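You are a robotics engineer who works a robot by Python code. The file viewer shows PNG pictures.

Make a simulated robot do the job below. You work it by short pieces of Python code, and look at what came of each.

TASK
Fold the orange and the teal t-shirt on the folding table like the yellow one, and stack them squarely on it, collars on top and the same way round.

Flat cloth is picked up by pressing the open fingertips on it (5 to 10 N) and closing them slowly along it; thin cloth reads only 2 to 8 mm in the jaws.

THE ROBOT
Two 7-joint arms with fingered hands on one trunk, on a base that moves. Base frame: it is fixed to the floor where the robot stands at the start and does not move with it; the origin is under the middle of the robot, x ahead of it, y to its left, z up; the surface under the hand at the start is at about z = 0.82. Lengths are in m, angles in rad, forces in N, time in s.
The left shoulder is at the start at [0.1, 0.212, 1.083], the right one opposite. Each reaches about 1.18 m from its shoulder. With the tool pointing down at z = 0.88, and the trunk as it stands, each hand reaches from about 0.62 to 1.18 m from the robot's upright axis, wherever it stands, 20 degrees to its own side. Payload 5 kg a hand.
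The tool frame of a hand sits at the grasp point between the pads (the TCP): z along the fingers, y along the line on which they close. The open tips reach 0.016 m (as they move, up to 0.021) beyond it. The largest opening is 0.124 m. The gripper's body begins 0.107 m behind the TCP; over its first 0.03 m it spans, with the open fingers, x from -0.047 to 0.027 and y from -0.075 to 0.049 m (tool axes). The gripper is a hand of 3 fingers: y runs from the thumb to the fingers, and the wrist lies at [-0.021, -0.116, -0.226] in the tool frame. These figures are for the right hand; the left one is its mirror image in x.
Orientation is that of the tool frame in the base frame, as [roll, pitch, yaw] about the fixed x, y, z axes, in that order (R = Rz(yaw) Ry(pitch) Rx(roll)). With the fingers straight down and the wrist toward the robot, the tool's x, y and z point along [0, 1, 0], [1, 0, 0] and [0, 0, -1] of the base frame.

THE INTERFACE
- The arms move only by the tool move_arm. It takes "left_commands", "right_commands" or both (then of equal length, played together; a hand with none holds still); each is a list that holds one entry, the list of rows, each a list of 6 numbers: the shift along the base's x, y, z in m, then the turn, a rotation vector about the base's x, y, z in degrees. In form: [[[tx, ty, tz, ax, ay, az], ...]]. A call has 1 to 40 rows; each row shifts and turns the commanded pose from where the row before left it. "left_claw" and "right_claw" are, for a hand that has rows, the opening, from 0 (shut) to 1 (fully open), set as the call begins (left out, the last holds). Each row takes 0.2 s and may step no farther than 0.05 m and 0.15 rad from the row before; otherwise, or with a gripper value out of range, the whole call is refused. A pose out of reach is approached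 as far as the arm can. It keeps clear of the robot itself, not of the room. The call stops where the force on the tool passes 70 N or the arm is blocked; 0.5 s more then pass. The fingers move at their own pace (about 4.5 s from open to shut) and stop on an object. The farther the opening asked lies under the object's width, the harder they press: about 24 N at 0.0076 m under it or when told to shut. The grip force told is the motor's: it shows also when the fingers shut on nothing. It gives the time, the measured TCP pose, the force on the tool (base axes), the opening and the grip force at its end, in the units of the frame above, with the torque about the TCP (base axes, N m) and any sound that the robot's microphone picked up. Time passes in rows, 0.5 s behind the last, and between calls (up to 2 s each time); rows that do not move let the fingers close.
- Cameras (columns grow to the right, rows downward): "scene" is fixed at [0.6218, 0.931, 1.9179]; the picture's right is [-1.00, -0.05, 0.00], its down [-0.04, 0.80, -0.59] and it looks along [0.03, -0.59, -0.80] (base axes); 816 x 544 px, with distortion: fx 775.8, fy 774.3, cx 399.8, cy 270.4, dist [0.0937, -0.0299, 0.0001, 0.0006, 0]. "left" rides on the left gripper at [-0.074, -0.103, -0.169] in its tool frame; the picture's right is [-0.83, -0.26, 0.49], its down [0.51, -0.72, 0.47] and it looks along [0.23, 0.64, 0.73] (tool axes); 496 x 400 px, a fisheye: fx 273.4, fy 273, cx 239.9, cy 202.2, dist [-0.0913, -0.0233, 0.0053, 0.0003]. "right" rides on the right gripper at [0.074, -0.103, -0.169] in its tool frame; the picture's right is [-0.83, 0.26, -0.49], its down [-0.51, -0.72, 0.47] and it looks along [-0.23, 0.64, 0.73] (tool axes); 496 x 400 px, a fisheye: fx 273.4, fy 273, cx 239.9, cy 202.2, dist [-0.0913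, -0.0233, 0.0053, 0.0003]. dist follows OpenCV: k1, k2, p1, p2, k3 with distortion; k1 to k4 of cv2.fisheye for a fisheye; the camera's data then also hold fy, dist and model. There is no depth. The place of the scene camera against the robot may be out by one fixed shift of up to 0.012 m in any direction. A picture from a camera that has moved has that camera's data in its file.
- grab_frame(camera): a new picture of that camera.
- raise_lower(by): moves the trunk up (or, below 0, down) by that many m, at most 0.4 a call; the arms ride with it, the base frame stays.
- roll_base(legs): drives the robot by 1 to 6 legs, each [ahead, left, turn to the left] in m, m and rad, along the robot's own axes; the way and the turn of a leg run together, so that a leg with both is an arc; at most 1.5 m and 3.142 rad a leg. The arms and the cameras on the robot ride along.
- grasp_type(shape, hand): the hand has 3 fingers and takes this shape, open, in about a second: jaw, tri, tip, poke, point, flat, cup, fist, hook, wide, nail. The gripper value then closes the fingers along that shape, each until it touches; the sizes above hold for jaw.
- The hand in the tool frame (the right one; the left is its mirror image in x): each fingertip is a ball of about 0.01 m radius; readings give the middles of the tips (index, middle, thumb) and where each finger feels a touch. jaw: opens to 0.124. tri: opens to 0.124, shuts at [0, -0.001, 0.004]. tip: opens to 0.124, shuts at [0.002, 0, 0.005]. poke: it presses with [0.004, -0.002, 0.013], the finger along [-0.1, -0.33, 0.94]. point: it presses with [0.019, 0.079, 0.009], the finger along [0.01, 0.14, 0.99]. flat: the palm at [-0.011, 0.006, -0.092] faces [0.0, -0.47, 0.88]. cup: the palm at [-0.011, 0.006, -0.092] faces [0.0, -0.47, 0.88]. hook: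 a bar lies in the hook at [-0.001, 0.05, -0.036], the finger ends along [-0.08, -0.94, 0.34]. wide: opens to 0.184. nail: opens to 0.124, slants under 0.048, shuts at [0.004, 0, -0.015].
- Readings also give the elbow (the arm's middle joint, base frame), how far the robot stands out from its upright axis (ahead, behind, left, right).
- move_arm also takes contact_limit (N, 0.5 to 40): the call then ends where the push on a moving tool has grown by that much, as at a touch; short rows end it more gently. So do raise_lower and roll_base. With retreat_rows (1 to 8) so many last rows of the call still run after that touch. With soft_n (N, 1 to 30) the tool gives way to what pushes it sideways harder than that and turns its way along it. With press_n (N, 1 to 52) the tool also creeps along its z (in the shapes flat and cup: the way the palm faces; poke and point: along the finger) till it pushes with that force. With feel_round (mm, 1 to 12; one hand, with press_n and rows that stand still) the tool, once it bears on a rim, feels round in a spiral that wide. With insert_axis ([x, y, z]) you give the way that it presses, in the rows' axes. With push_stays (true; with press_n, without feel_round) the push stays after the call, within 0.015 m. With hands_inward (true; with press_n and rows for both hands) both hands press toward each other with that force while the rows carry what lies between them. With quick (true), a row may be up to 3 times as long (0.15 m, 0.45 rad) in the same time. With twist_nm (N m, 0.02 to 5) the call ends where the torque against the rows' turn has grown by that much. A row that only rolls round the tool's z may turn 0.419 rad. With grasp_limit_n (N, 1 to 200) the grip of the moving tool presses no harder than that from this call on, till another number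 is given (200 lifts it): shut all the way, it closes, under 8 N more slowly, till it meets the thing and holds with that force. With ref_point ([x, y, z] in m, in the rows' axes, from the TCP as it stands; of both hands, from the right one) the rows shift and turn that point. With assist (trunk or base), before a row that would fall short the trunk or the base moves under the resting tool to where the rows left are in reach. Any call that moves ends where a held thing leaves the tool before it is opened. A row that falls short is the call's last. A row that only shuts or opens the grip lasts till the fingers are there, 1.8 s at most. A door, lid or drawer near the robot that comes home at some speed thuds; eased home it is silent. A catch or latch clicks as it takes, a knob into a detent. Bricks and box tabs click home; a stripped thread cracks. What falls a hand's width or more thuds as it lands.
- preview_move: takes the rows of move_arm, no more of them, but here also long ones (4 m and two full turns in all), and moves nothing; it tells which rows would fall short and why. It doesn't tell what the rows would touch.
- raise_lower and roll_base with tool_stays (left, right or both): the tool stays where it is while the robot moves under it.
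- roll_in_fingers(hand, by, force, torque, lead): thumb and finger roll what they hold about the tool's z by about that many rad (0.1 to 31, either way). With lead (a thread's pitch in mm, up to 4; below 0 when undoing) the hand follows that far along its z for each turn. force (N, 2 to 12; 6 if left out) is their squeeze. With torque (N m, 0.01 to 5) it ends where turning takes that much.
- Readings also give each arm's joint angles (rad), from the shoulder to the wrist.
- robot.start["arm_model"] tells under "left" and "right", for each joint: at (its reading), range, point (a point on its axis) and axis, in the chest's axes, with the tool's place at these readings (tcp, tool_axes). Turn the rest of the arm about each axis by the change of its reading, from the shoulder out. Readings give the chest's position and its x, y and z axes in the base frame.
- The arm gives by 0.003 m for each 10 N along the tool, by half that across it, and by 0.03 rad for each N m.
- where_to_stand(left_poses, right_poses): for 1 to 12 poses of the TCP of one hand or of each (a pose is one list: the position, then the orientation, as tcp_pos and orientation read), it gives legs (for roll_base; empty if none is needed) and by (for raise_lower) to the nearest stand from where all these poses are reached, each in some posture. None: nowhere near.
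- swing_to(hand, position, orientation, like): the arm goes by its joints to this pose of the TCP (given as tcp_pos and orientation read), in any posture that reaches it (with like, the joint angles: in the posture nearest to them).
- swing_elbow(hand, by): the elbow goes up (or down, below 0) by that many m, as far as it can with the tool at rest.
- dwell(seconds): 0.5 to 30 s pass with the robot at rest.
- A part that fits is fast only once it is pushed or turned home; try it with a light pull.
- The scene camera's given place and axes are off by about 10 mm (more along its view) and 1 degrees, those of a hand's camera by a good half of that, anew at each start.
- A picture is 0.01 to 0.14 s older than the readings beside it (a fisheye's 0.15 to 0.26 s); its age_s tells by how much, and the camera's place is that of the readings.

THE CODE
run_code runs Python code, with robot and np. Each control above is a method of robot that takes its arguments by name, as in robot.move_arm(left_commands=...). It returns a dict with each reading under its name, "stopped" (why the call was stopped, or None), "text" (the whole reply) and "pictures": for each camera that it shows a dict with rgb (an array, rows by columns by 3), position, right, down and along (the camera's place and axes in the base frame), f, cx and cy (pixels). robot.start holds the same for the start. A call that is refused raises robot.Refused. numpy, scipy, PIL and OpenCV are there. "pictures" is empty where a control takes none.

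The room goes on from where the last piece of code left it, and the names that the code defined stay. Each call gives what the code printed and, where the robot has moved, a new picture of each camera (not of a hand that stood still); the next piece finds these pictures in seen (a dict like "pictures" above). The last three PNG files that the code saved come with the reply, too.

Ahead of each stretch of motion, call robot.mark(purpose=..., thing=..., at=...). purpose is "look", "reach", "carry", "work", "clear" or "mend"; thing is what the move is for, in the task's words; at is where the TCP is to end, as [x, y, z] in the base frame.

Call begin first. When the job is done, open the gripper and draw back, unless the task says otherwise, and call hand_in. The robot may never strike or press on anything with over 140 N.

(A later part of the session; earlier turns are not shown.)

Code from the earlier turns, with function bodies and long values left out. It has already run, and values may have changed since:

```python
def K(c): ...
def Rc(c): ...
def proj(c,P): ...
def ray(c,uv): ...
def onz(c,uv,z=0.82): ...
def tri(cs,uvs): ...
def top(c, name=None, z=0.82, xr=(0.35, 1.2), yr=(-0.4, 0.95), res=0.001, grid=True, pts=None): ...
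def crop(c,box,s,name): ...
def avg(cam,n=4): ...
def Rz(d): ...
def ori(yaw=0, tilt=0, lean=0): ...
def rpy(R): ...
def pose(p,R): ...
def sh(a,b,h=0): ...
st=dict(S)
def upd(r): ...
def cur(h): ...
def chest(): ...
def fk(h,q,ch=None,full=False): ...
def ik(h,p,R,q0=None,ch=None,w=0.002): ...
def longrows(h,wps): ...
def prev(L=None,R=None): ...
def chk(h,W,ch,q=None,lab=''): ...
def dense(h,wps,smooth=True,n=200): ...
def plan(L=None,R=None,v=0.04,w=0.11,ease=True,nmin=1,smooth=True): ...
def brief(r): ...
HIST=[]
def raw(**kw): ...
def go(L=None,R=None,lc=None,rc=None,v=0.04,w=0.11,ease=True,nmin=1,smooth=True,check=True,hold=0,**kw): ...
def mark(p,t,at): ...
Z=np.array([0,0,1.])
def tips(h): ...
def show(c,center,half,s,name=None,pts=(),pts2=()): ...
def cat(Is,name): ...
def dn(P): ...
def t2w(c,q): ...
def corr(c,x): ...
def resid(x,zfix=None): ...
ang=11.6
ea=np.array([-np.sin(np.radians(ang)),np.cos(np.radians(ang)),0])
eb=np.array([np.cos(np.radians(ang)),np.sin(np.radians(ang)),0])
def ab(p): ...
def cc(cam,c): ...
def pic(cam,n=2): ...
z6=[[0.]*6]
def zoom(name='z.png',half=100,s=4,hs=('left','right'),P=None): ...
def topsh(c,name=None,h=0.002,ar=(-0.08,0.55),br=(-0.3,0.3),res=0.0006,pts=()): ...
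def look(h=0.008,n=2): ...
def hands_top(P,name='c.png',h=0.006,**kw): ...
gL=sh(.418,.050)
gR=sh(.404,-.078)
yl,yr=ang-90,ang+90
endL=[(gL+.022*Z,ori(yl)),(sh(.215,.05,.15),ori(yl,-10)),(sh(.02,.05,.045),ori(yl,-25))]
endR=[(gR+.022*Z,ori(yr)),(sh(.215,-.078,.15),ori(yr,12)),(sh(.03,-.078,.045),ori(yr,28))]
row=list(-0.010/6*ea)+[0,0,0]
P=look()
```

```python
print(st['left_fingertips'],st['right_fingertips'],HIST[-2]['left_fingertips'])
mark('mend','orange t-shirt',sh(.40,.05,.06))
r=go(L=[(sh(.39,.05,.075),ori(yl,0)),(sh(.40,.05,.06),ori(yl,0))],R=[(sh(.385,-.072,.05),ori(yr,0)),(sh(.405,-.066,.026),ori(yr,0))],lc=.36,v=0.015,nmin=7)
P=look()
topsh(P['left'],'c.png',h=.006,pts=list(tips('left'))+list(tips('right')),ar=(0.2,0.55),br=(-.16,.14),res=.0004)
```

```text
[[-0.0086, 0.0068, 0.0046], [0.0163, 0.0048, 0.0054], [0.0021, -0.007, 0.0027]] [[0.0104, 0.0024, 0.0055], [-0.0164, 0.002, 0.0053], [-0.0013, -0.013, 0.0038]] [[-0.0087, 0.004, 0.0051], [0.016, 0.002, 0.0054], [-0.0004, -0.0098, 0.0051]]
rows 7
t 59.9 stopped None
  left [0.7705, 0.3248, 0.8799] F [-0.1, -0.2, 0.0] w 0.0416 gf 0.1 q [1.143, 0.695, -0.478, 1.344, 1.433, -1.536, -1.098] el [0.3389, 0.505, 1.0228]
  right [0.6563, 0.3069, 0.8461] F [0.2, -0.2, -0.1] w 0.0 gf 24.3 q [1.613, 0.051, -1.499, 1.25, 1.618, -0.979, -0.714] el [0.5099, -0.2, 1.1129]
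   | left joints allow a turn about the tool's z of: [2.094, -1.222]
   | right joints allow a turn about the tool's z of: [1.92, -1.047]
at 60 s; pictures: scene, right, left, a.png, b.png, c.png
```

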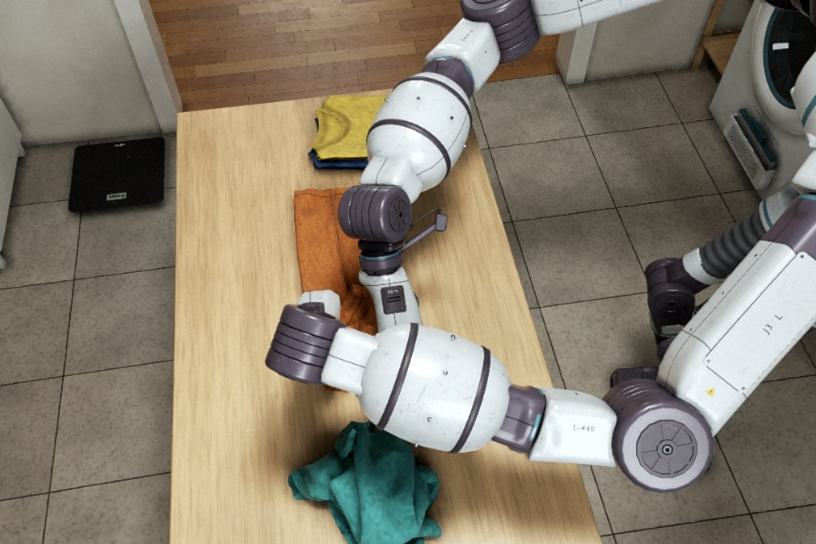

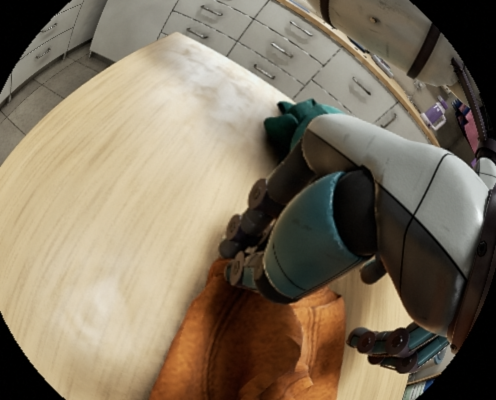

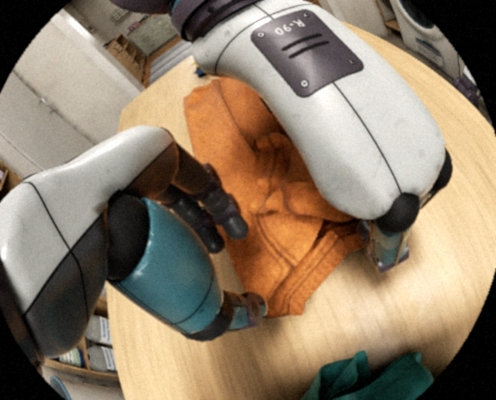

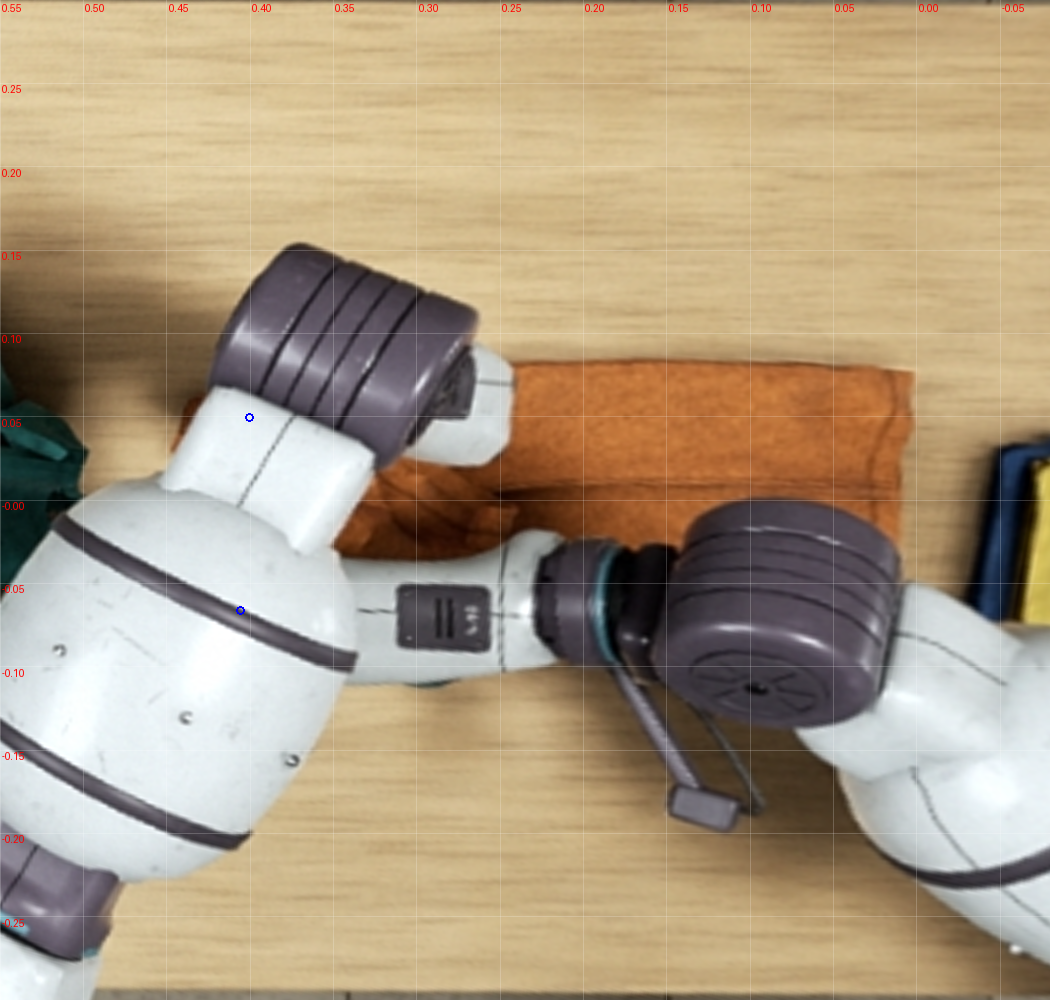

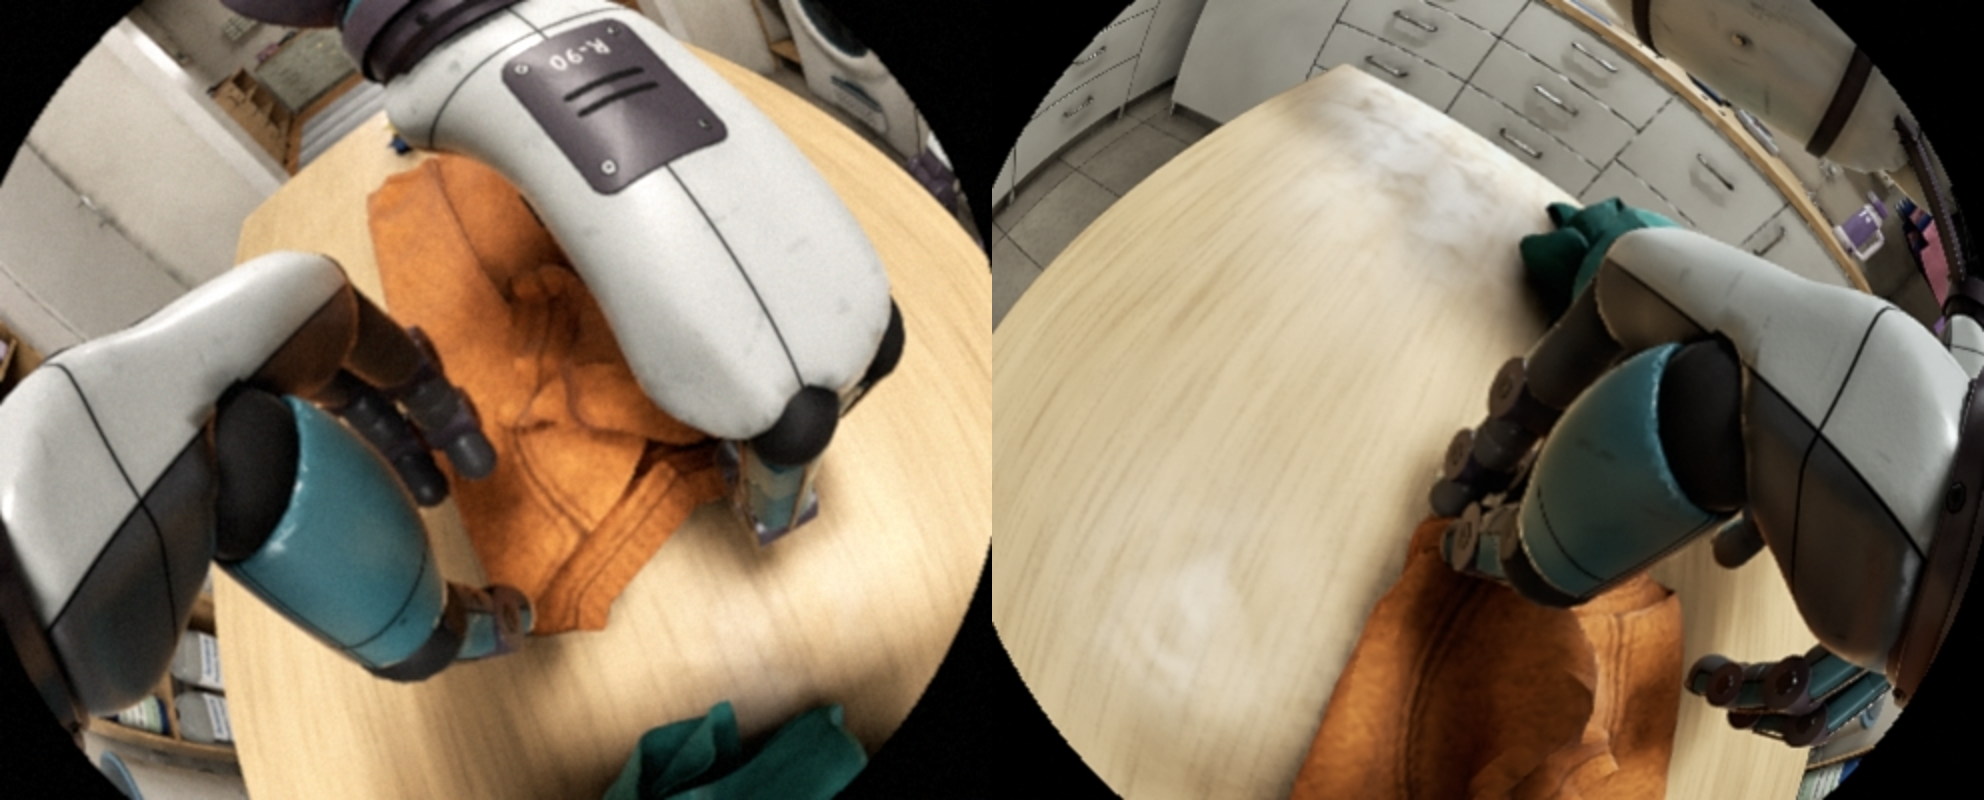

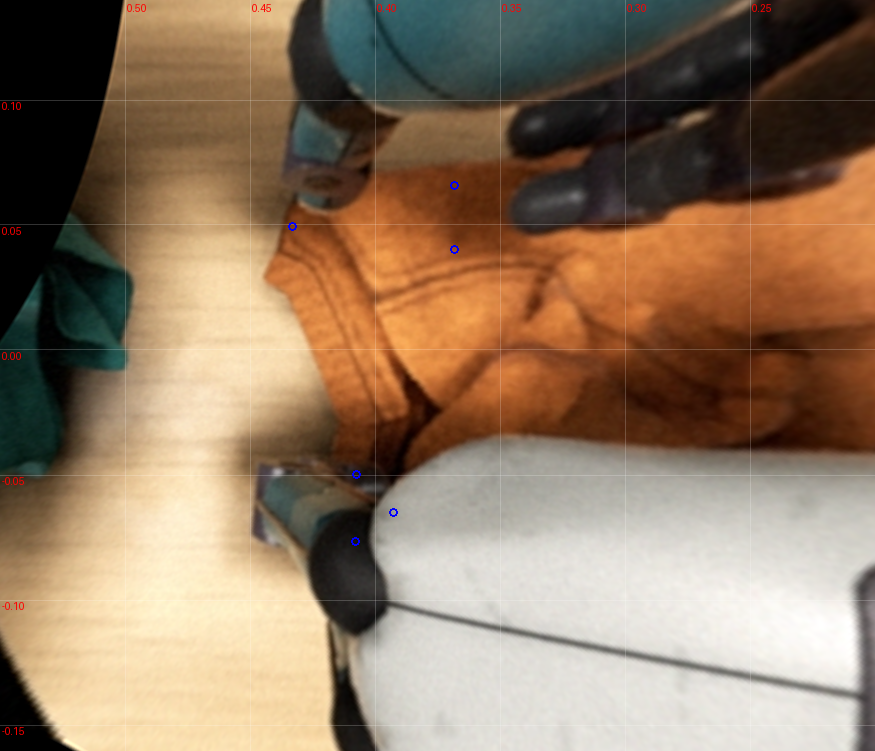

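```python
mark('mend','orange t-shirt',sh(.403,.045,.017))
r=go(L=[(sh(.403,.045,.024),ori(yl,0))],v=0.02)
r=raw(left_commands=[z6*5],press_n=7)
row=list(-0.006/7*ea)+[0,0,0]
r=raw(left_commands=[[row]*7+z6*2],left_claw=0,press_n=7)
print(st['left_fingertips'])
P=zoom(half=90)
```

```text
rows 2
t 60.8 stopped None
  left [0.7657, 0.3267, 0.844] F [0.3, -0.3, 0.0] w 0.0416 gf 0.1 q [1.094, 0.689, -0.473, 1.328, 1.426, -1.489, -1.134] el [0.3269, 0.5031, 1.0089]
  right [0.6568, 0.3065, 0.8468] F [0.1, -0.3, -0.1] w 0.0 gf 23.9 q [1.613, 0.051, -1.499, 1.251, 1.618, -0.981, -0.714] el [0.5099, -0.2011, 1.1131]
   | left joints allow a turn about the tool's z of: [2.094, -1.396]
t 62.2 stopped None
  left [0.7659, 0.326, 0.8372] F [0.4, 0.4, 6.5] w 0.0429 gf 0.1 q [1.089, 0.684, -0.471, 1.318, 1.426, -1.478, -1.148] el [0.3261, 0.5021, 1.006]
  right [0.656, 0.3064, 0.8471] F [0.2, -0.2, -0.2] w 0.0 gf 24.0 q [1.613, 0.051, -1.499, 1.25, 1.618, -0.979, -0.714] el [0.5101, -0.2001, 1.113]
   | left_mean force: [0.29, 0.04, 2.5]
   | right_mean force: [0.22, -0.29, 0.01]
   | left joints allow a turn about the tool's z of: [2.094, -1.396]
t 66.5 stopped None
  left [0.7672, 0.3212, 0.8377] F [-1.3, 1.5, 7.3] w 0.0 gf 23.9 q [1.094, 0.677, -0.476, 1.319, 1.417, -1.48, -1.14] el [0.329, 0.499, 1.006]
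  right [0.6559, 0.3065, 0.8474] F [0.3, -0.1, -0.1] w 0.0 gf 24.4 q [1.613, 0.051, -1.499, 1.251, 1.618, -0.981, -0.714] el [0.5101, -0.2001, 1.113]
   | left_mean force: [-1.39, 1.48, 7.42]
   | right_mean force: [0.25, -0.15, -0.05]
   | left joints allow a turn about the tool's z of: [2.094, -1.396]
[[-0.0089, 0.0065, 0.0051], [0.0159, 0.0057, 0.0042], [0.0022, -0.0109, 0.0035]]
at 67 s; pictures: scene, left, z.png
```

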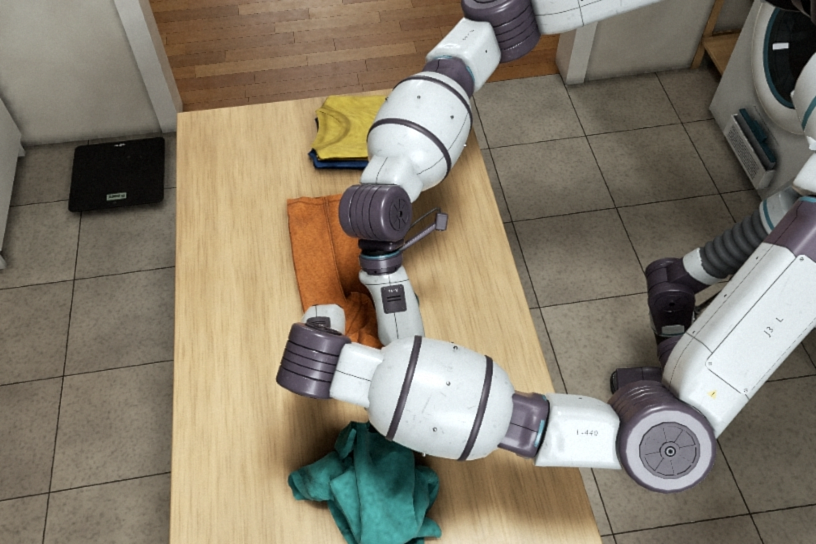

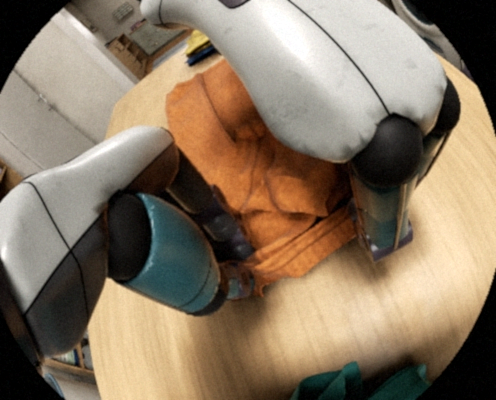

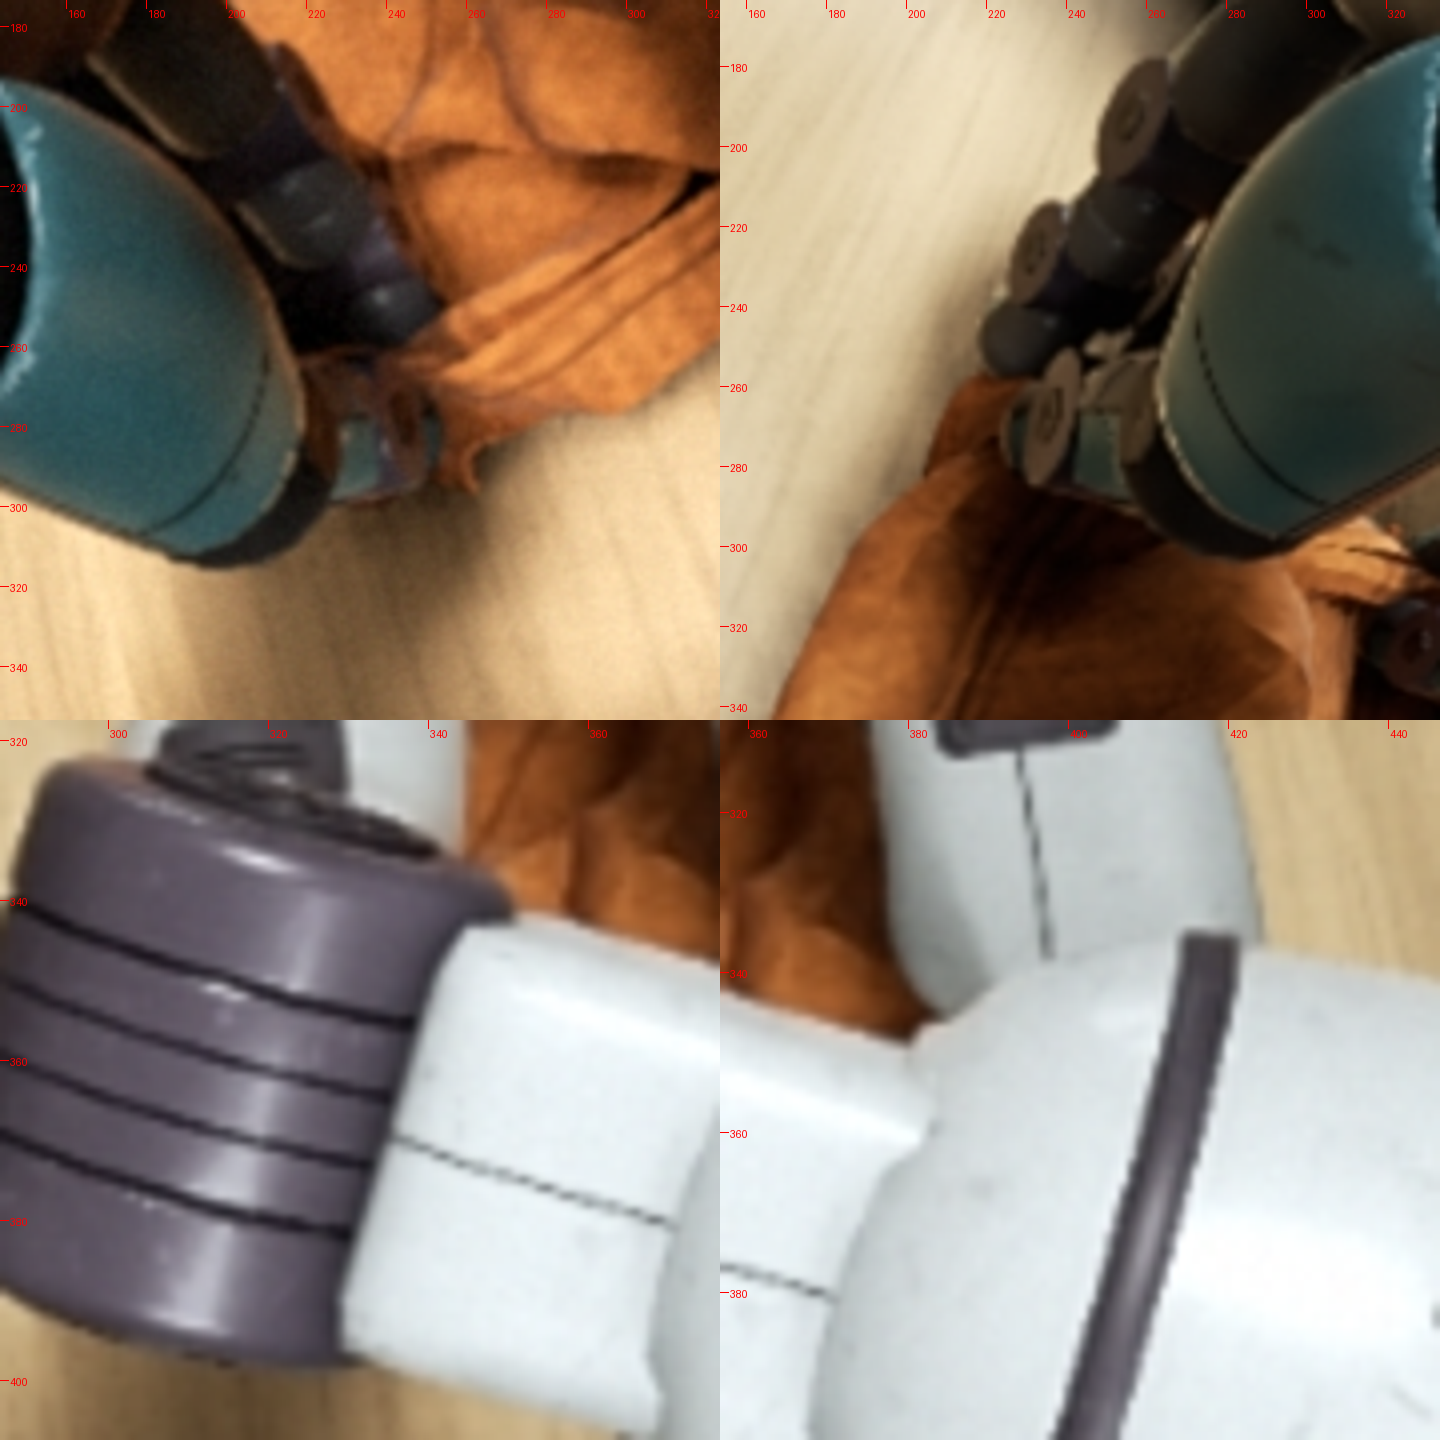

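```python
mark('work','orange t-shirt',sh(.235,.06,.16))
r=go(L=[(sh(.385,.052,.06),ori(yl,-1)),(sh(.325,.06,.125),ori(yl,-5)),(sh(.235,.062,.16),ori(yl,-10))],
     R=[(sh(.385,-.068,.06),ori(yr,1)),(sh(.325,-.066,.125),ori(yr,6)),(sh(.235,-.064,.16),ori(yr,12))],v=0.03)
P=look();hands_top(P)
```

```text
rows 10
t 69.0 stopped None
  left [0.8162, 0.1652, 0.9768] F [-0.5, -0.8, -0.8] w 0.0 gf 24.7 q [1.398, 0.473, -0.651, 1.349, 1.234, -1.658, -0.798] el [0.4411, 0.4099, 1.066]
  right [0.6938, 0.1396, 0.9798] F [1.4, 0.3, -0.1] w 0.0 gf 24.2 q [1.625, 0.41, -1.272, 1.503, 1.855, -1.084, -0.867] el [0.489, -0.3709, 1.1349]
   | left joints allow a turn about the tool's z of: [2.094, -1.222]
   | right joints allow a turn about the tool's z of: [2.443, -1.571]
at 70 s; pictures: scene, right, left, a.png, b.png, c.png
```

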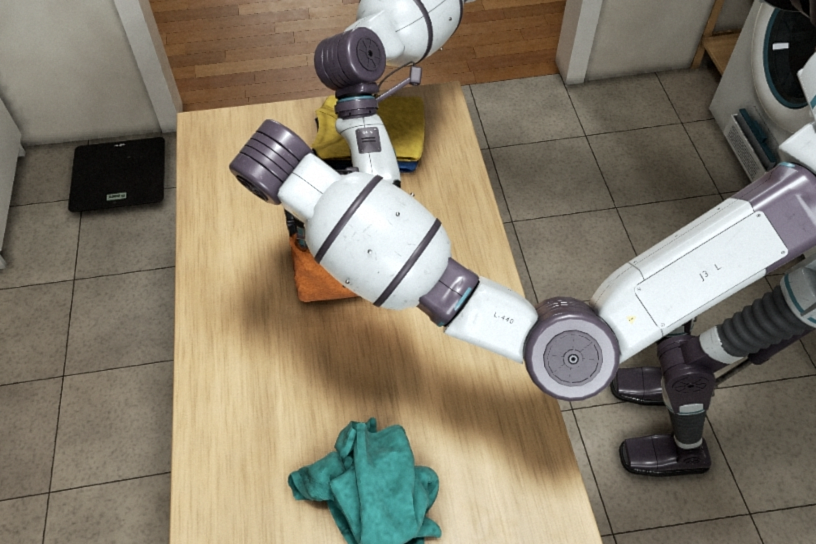

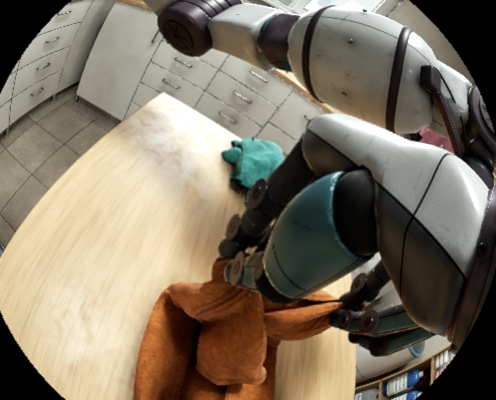

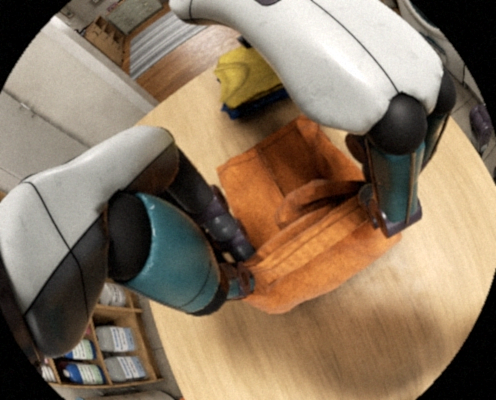

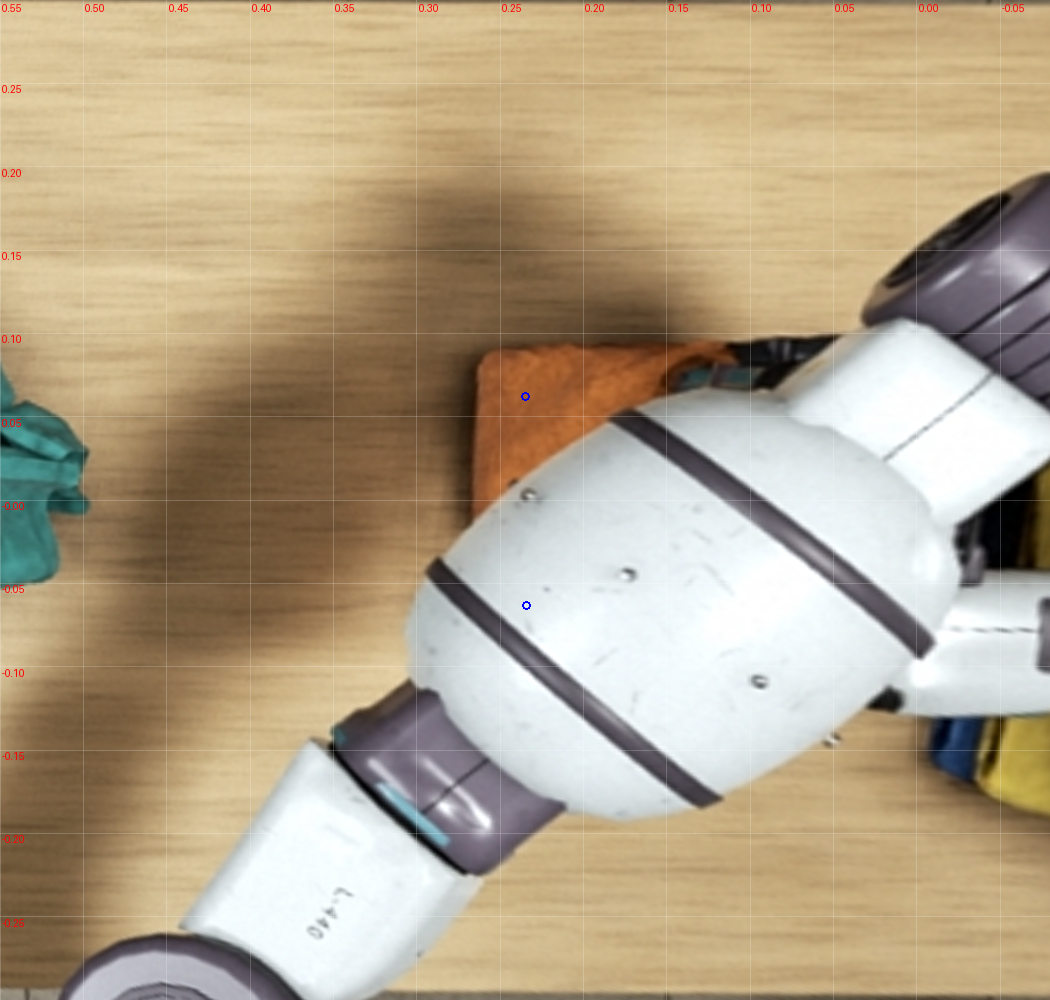

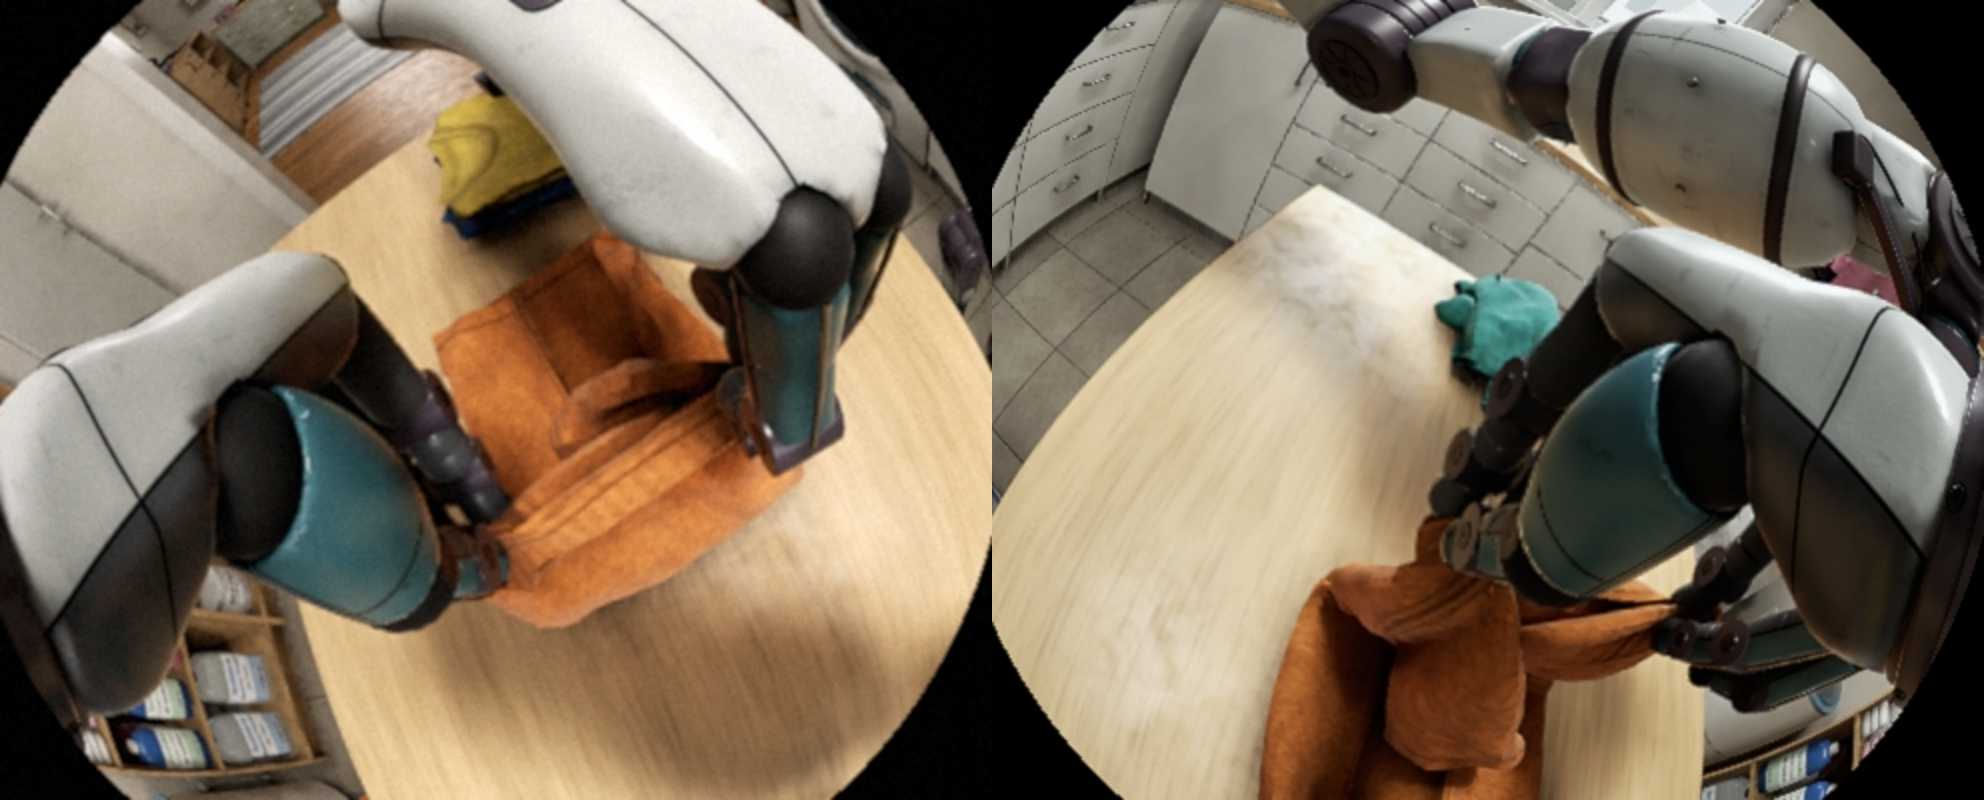

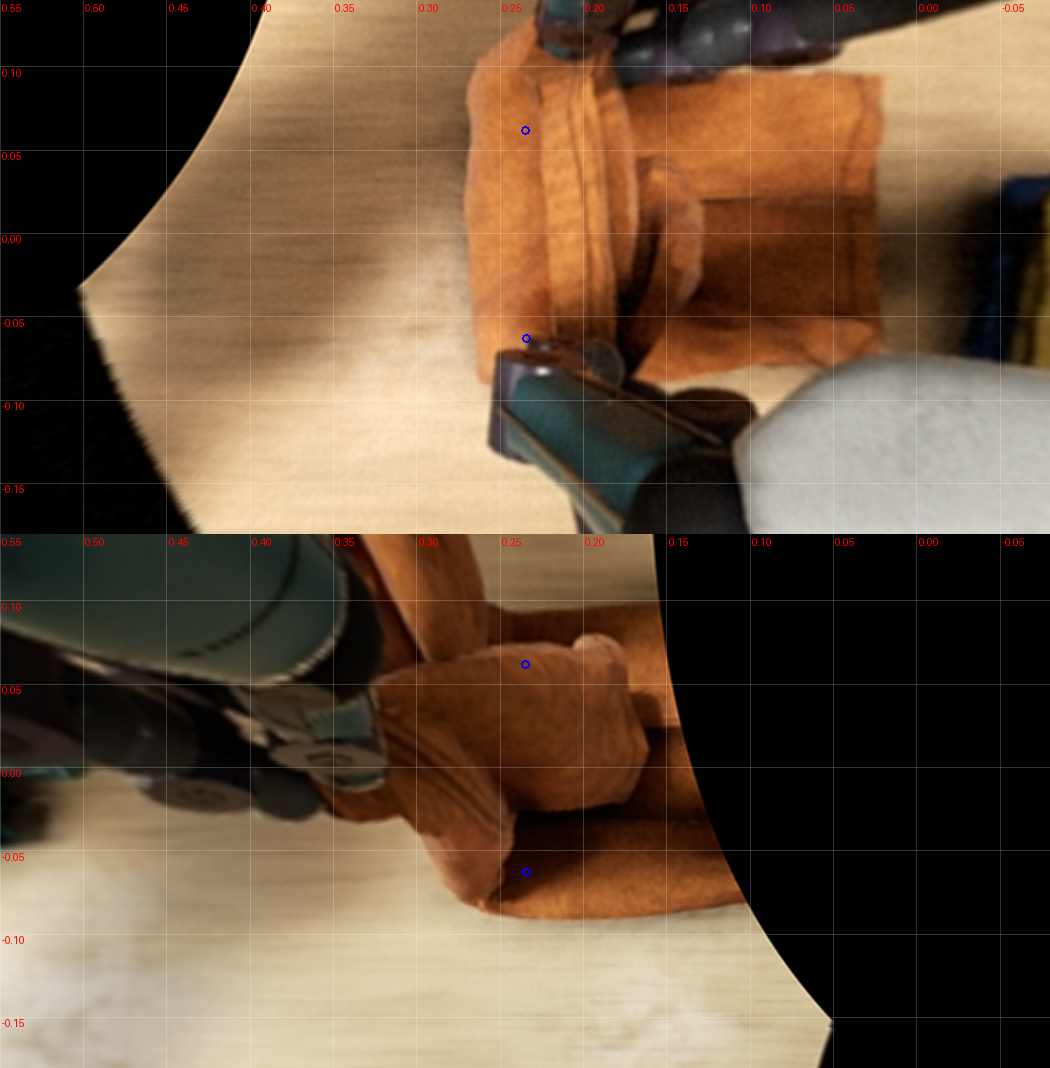

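```python
mark('work','orange t-shirt',sh(.075,.068,.045))
r=go(L=[(sh(.16,.065,.14),ori(yl,-15)),(sh(.10,.067,.09),ori(yl,-21)),(sh(.075,.068,.045),ori(yl,-25))],
     R=[(sh(.158,-.06,.14),ori(yr,17)),(sh(.097,-.058,.09),ori(yr,23)),(sh(.072,-.057,.045),ori(yr,27))],v=0.03)
P=look();hands_top(P,h=.012)
```

```text
rows 9
t 72.1 stopped None
  left [0.8534, 0.01, 0.865] F [-0.2, -0.4, 0.1] w 0.0 gf 24.6 q [1.489, 0.134, -0.894, 0.958, 0.974, -1.567, -0.761] el [0.4929, 0.248, 1.0779]
  right [0.7317, -0.0174, 0.8645] F [1.3, 0.7, 0.1] w 0.0 gf 24.2 q [1.358, 0.56, -1.093, 1.278, 2.145, -1.196, -1.428] el [0.414, -0.439, 1.05]
   | left joints allow a turn about the tool's z of: [0.524, -1.396]
   | right joints allow a turn about the tool's z of: [0.873, -1.571]
at 75 s; pictures: scene, right, left, a.png, b.png, c.png
```

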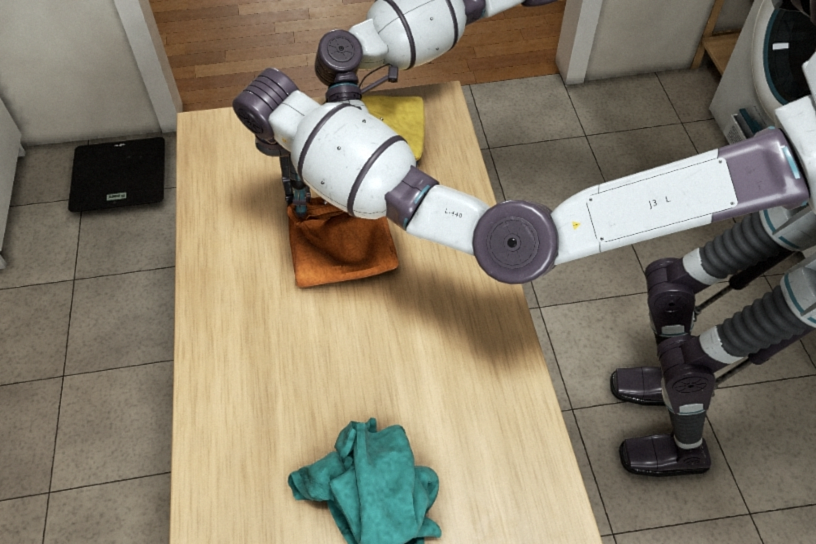

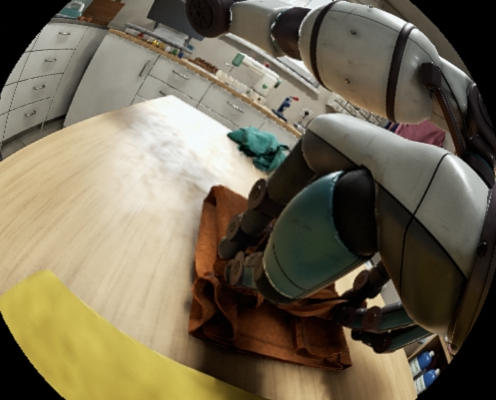

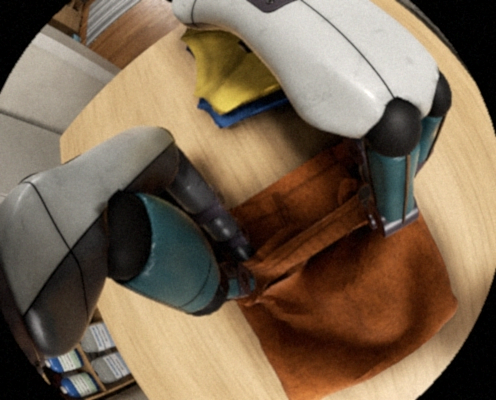

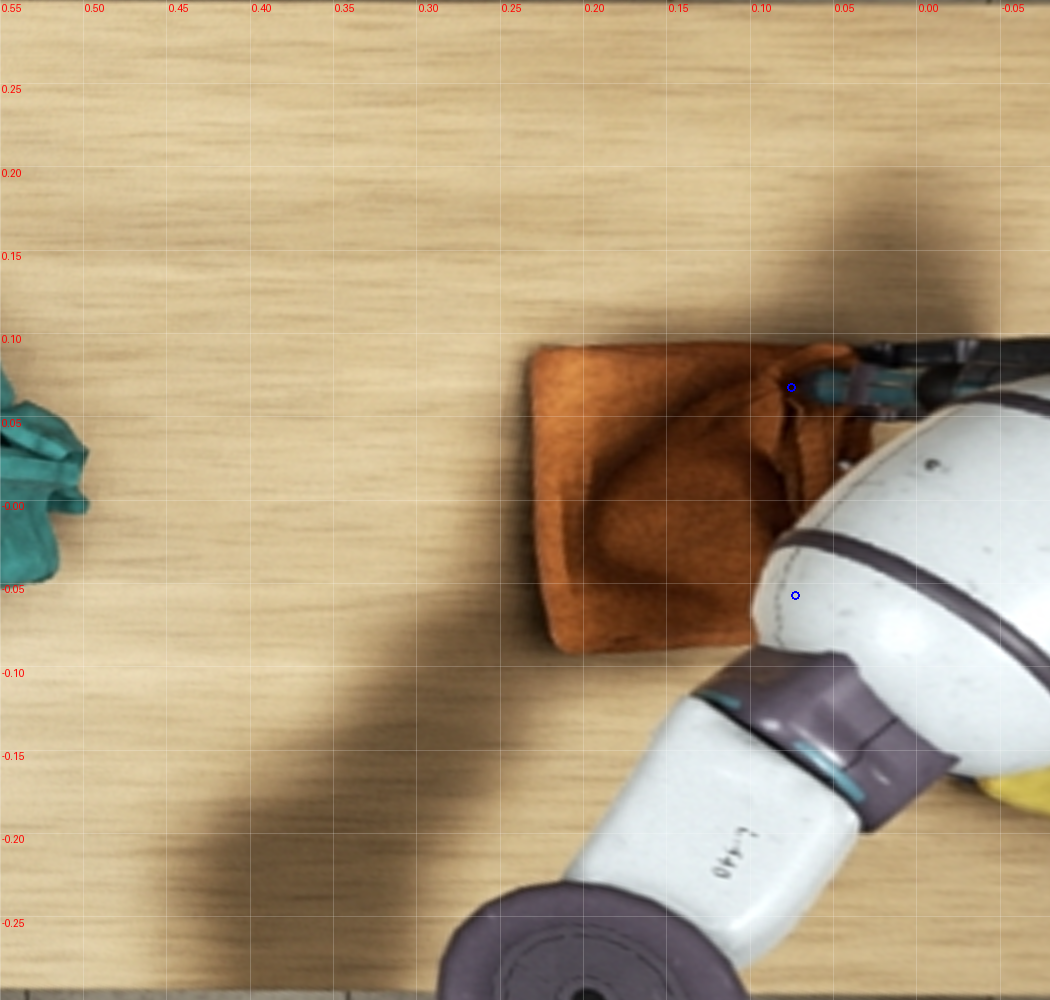

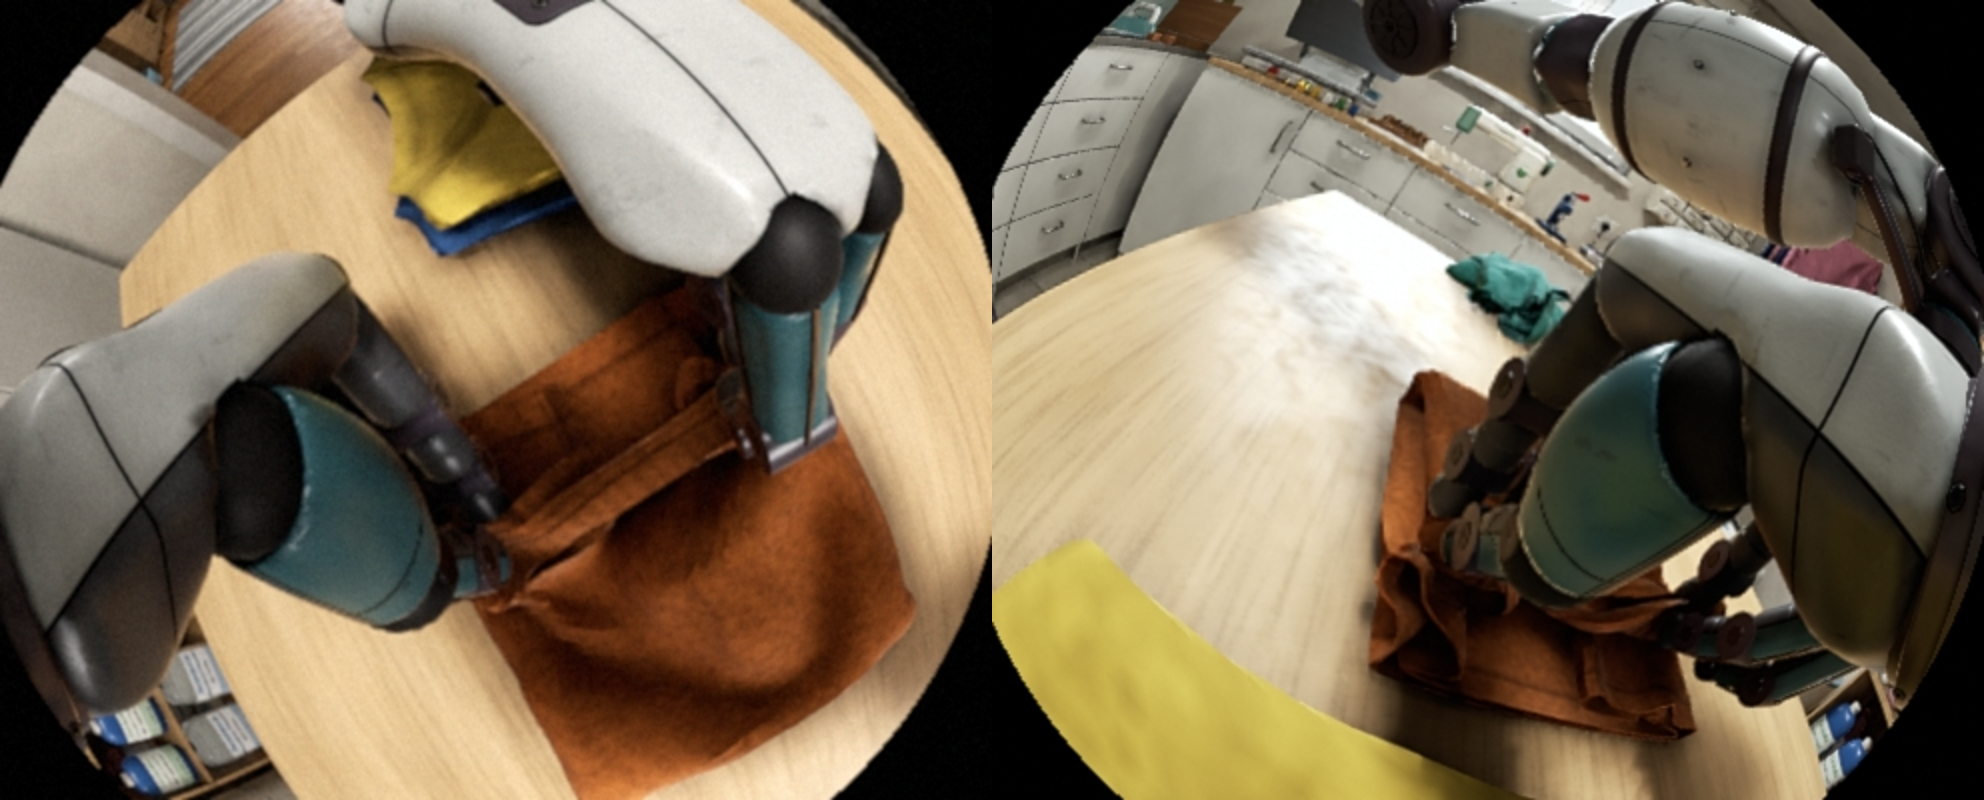

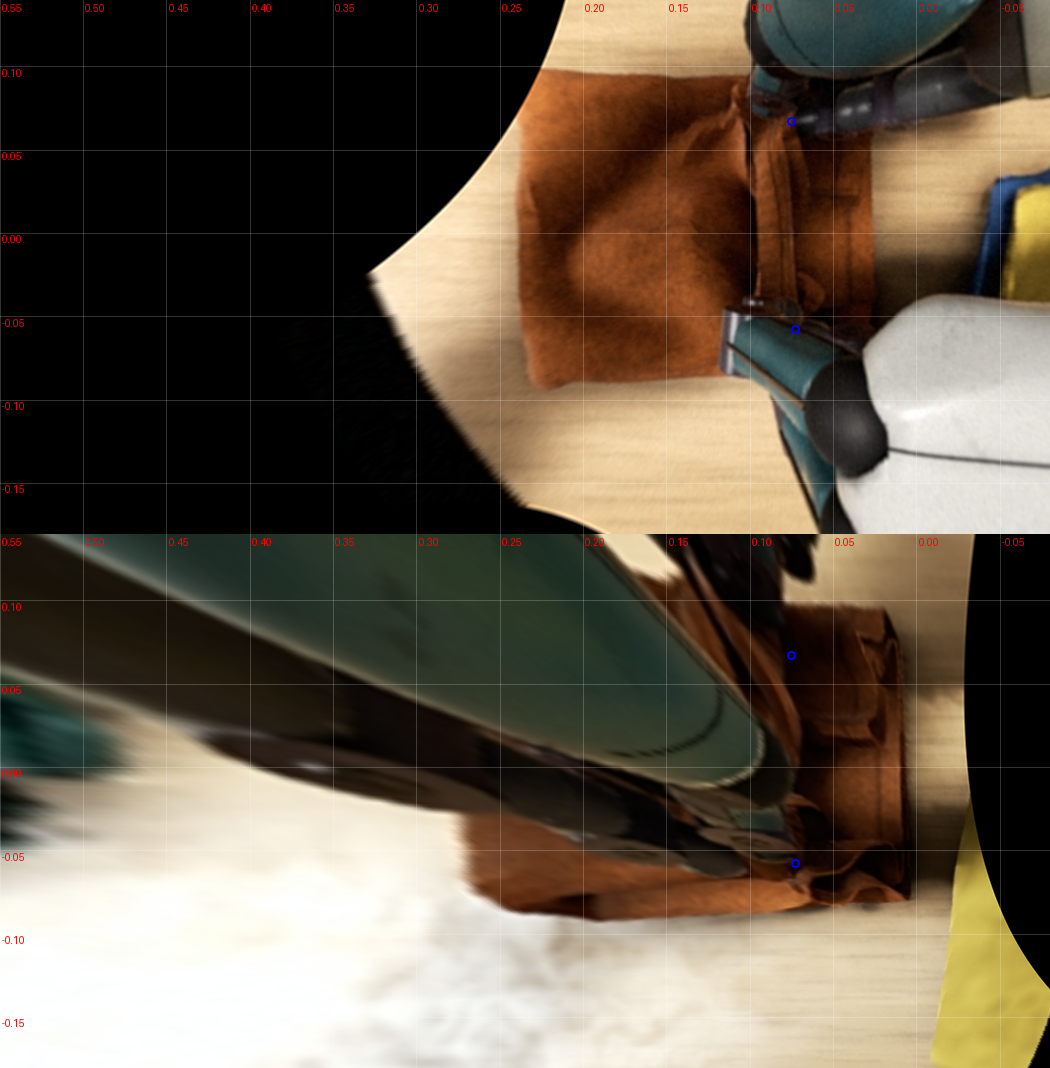

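```python
mark('work','orange t-shirt',sh(.058,.068,.042))
r=go(L=[(sh(.056,.068,.042),ori(yl,-26))],R=[(sh(.062,-.056,.043),ori(yr,27))],v=0.01)
mark('clear','orange t-shirt',sh(.06,.10,.16))
r=go(L=[(sh(.044,.068,.042),ori(yl,-18))],R=[(sh(.050,-.056,.043),ori(yr,16))],lc=.24,rc=.24,nmin=4,ease=False)
r=go(L=[(sh(.015,.068,.04),ori(yl,-8)),(sh(-.012,.07,.06),ori(yl,-3)),(sh(.0,.09,.12),ori(yl,0)),(sh(.10,.11,.17),ori(yl,0))],
     R=[(sh(.022,-.056,.042),ori(yr,4)),(sh(-.002,-.056,.068),ori(yr,0)),(sh(-.005,-.075,.12),ori(yr-10,0)),(sh(.03,-.14,.17),ori(yr-35,0))],v=0.03)
P=look();hands_top(P,h=.015)
```

```text
rows 2
t 77.0 stopped None
  left [0.8583, -0.009, 0.8622] F [-0.6, 0.3, -0.4] w 0.0 gf 24.1 q [1.511, 0.086, -0.908, 0.888, 0.956, -1.559, -0.764] el [0.4991, 0.225, 1.087]
  right [0.7356, -0.0282, 0.8626] F [1.4, 1.0, 0.1] w 0.0 gf 24.1 q [1.356, 0.564, -1.084, 1.262, 2.149, -1.211, -1.442] el [0.4133, -0.4409, 1.05]
   | left joints allow a turn about the tool's z of: [0.524, -1.222]
   | right joints allow a turn about the tool's z of: [0.873, -1.396]
rows 4
t 78.5 stopped None
  left [0.8604, -0.0191, 0.8617] F [0.2, -0.2, -0.3] w 0.0294 gf 0.2 q [1.473, 0.126, -0.862, 0.949, 1.031, -1.485, -0.787] el [0.4909, 0.244, 1.0711]
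  right [0.7375, -0.0393, 0.8632] F [0.5, 0.2, -0.1] w 0.0304 gf 0.0 q [1.438, 0.59, -1.178, 1.33, 2.014, -1.183, -1.319] el [0.425, -0.45, 1.0799]
   | left joints allow a turn about the tool's z of: [0.524, -1.222]
   | right joints allow a turn about the tool's z of: [2.269, -1.396]
rows 12
t 81.4 stopped None
  left [0.8903, 0.0427, 0.9904] F [0.0, 0.3, -0.2] w 0.0294 gf 0.1 q [1.499, 0.251, -0.635, 1.059, 1.23, -1.517, -0.871] el [0.4899, 0.3099, 1.089]
  right [0.6597, -0.0753, 0.9898] F [0.2, 0.0, 0.0] w 0.0304 gf 0.0 q [1.667, 0.867, -1.319, 1.957, 1.454, -1.016, -0.122] el [0.384, -0.554, 1.1851]
   | left joints allow a turn about the tool's z of: [0.698, -2.269]
   | right joints allow a turn about the tool's z of: [2.793, -2.967]
at 81 s; pictures: scene, right, left, a.png, b.png, c.png
```

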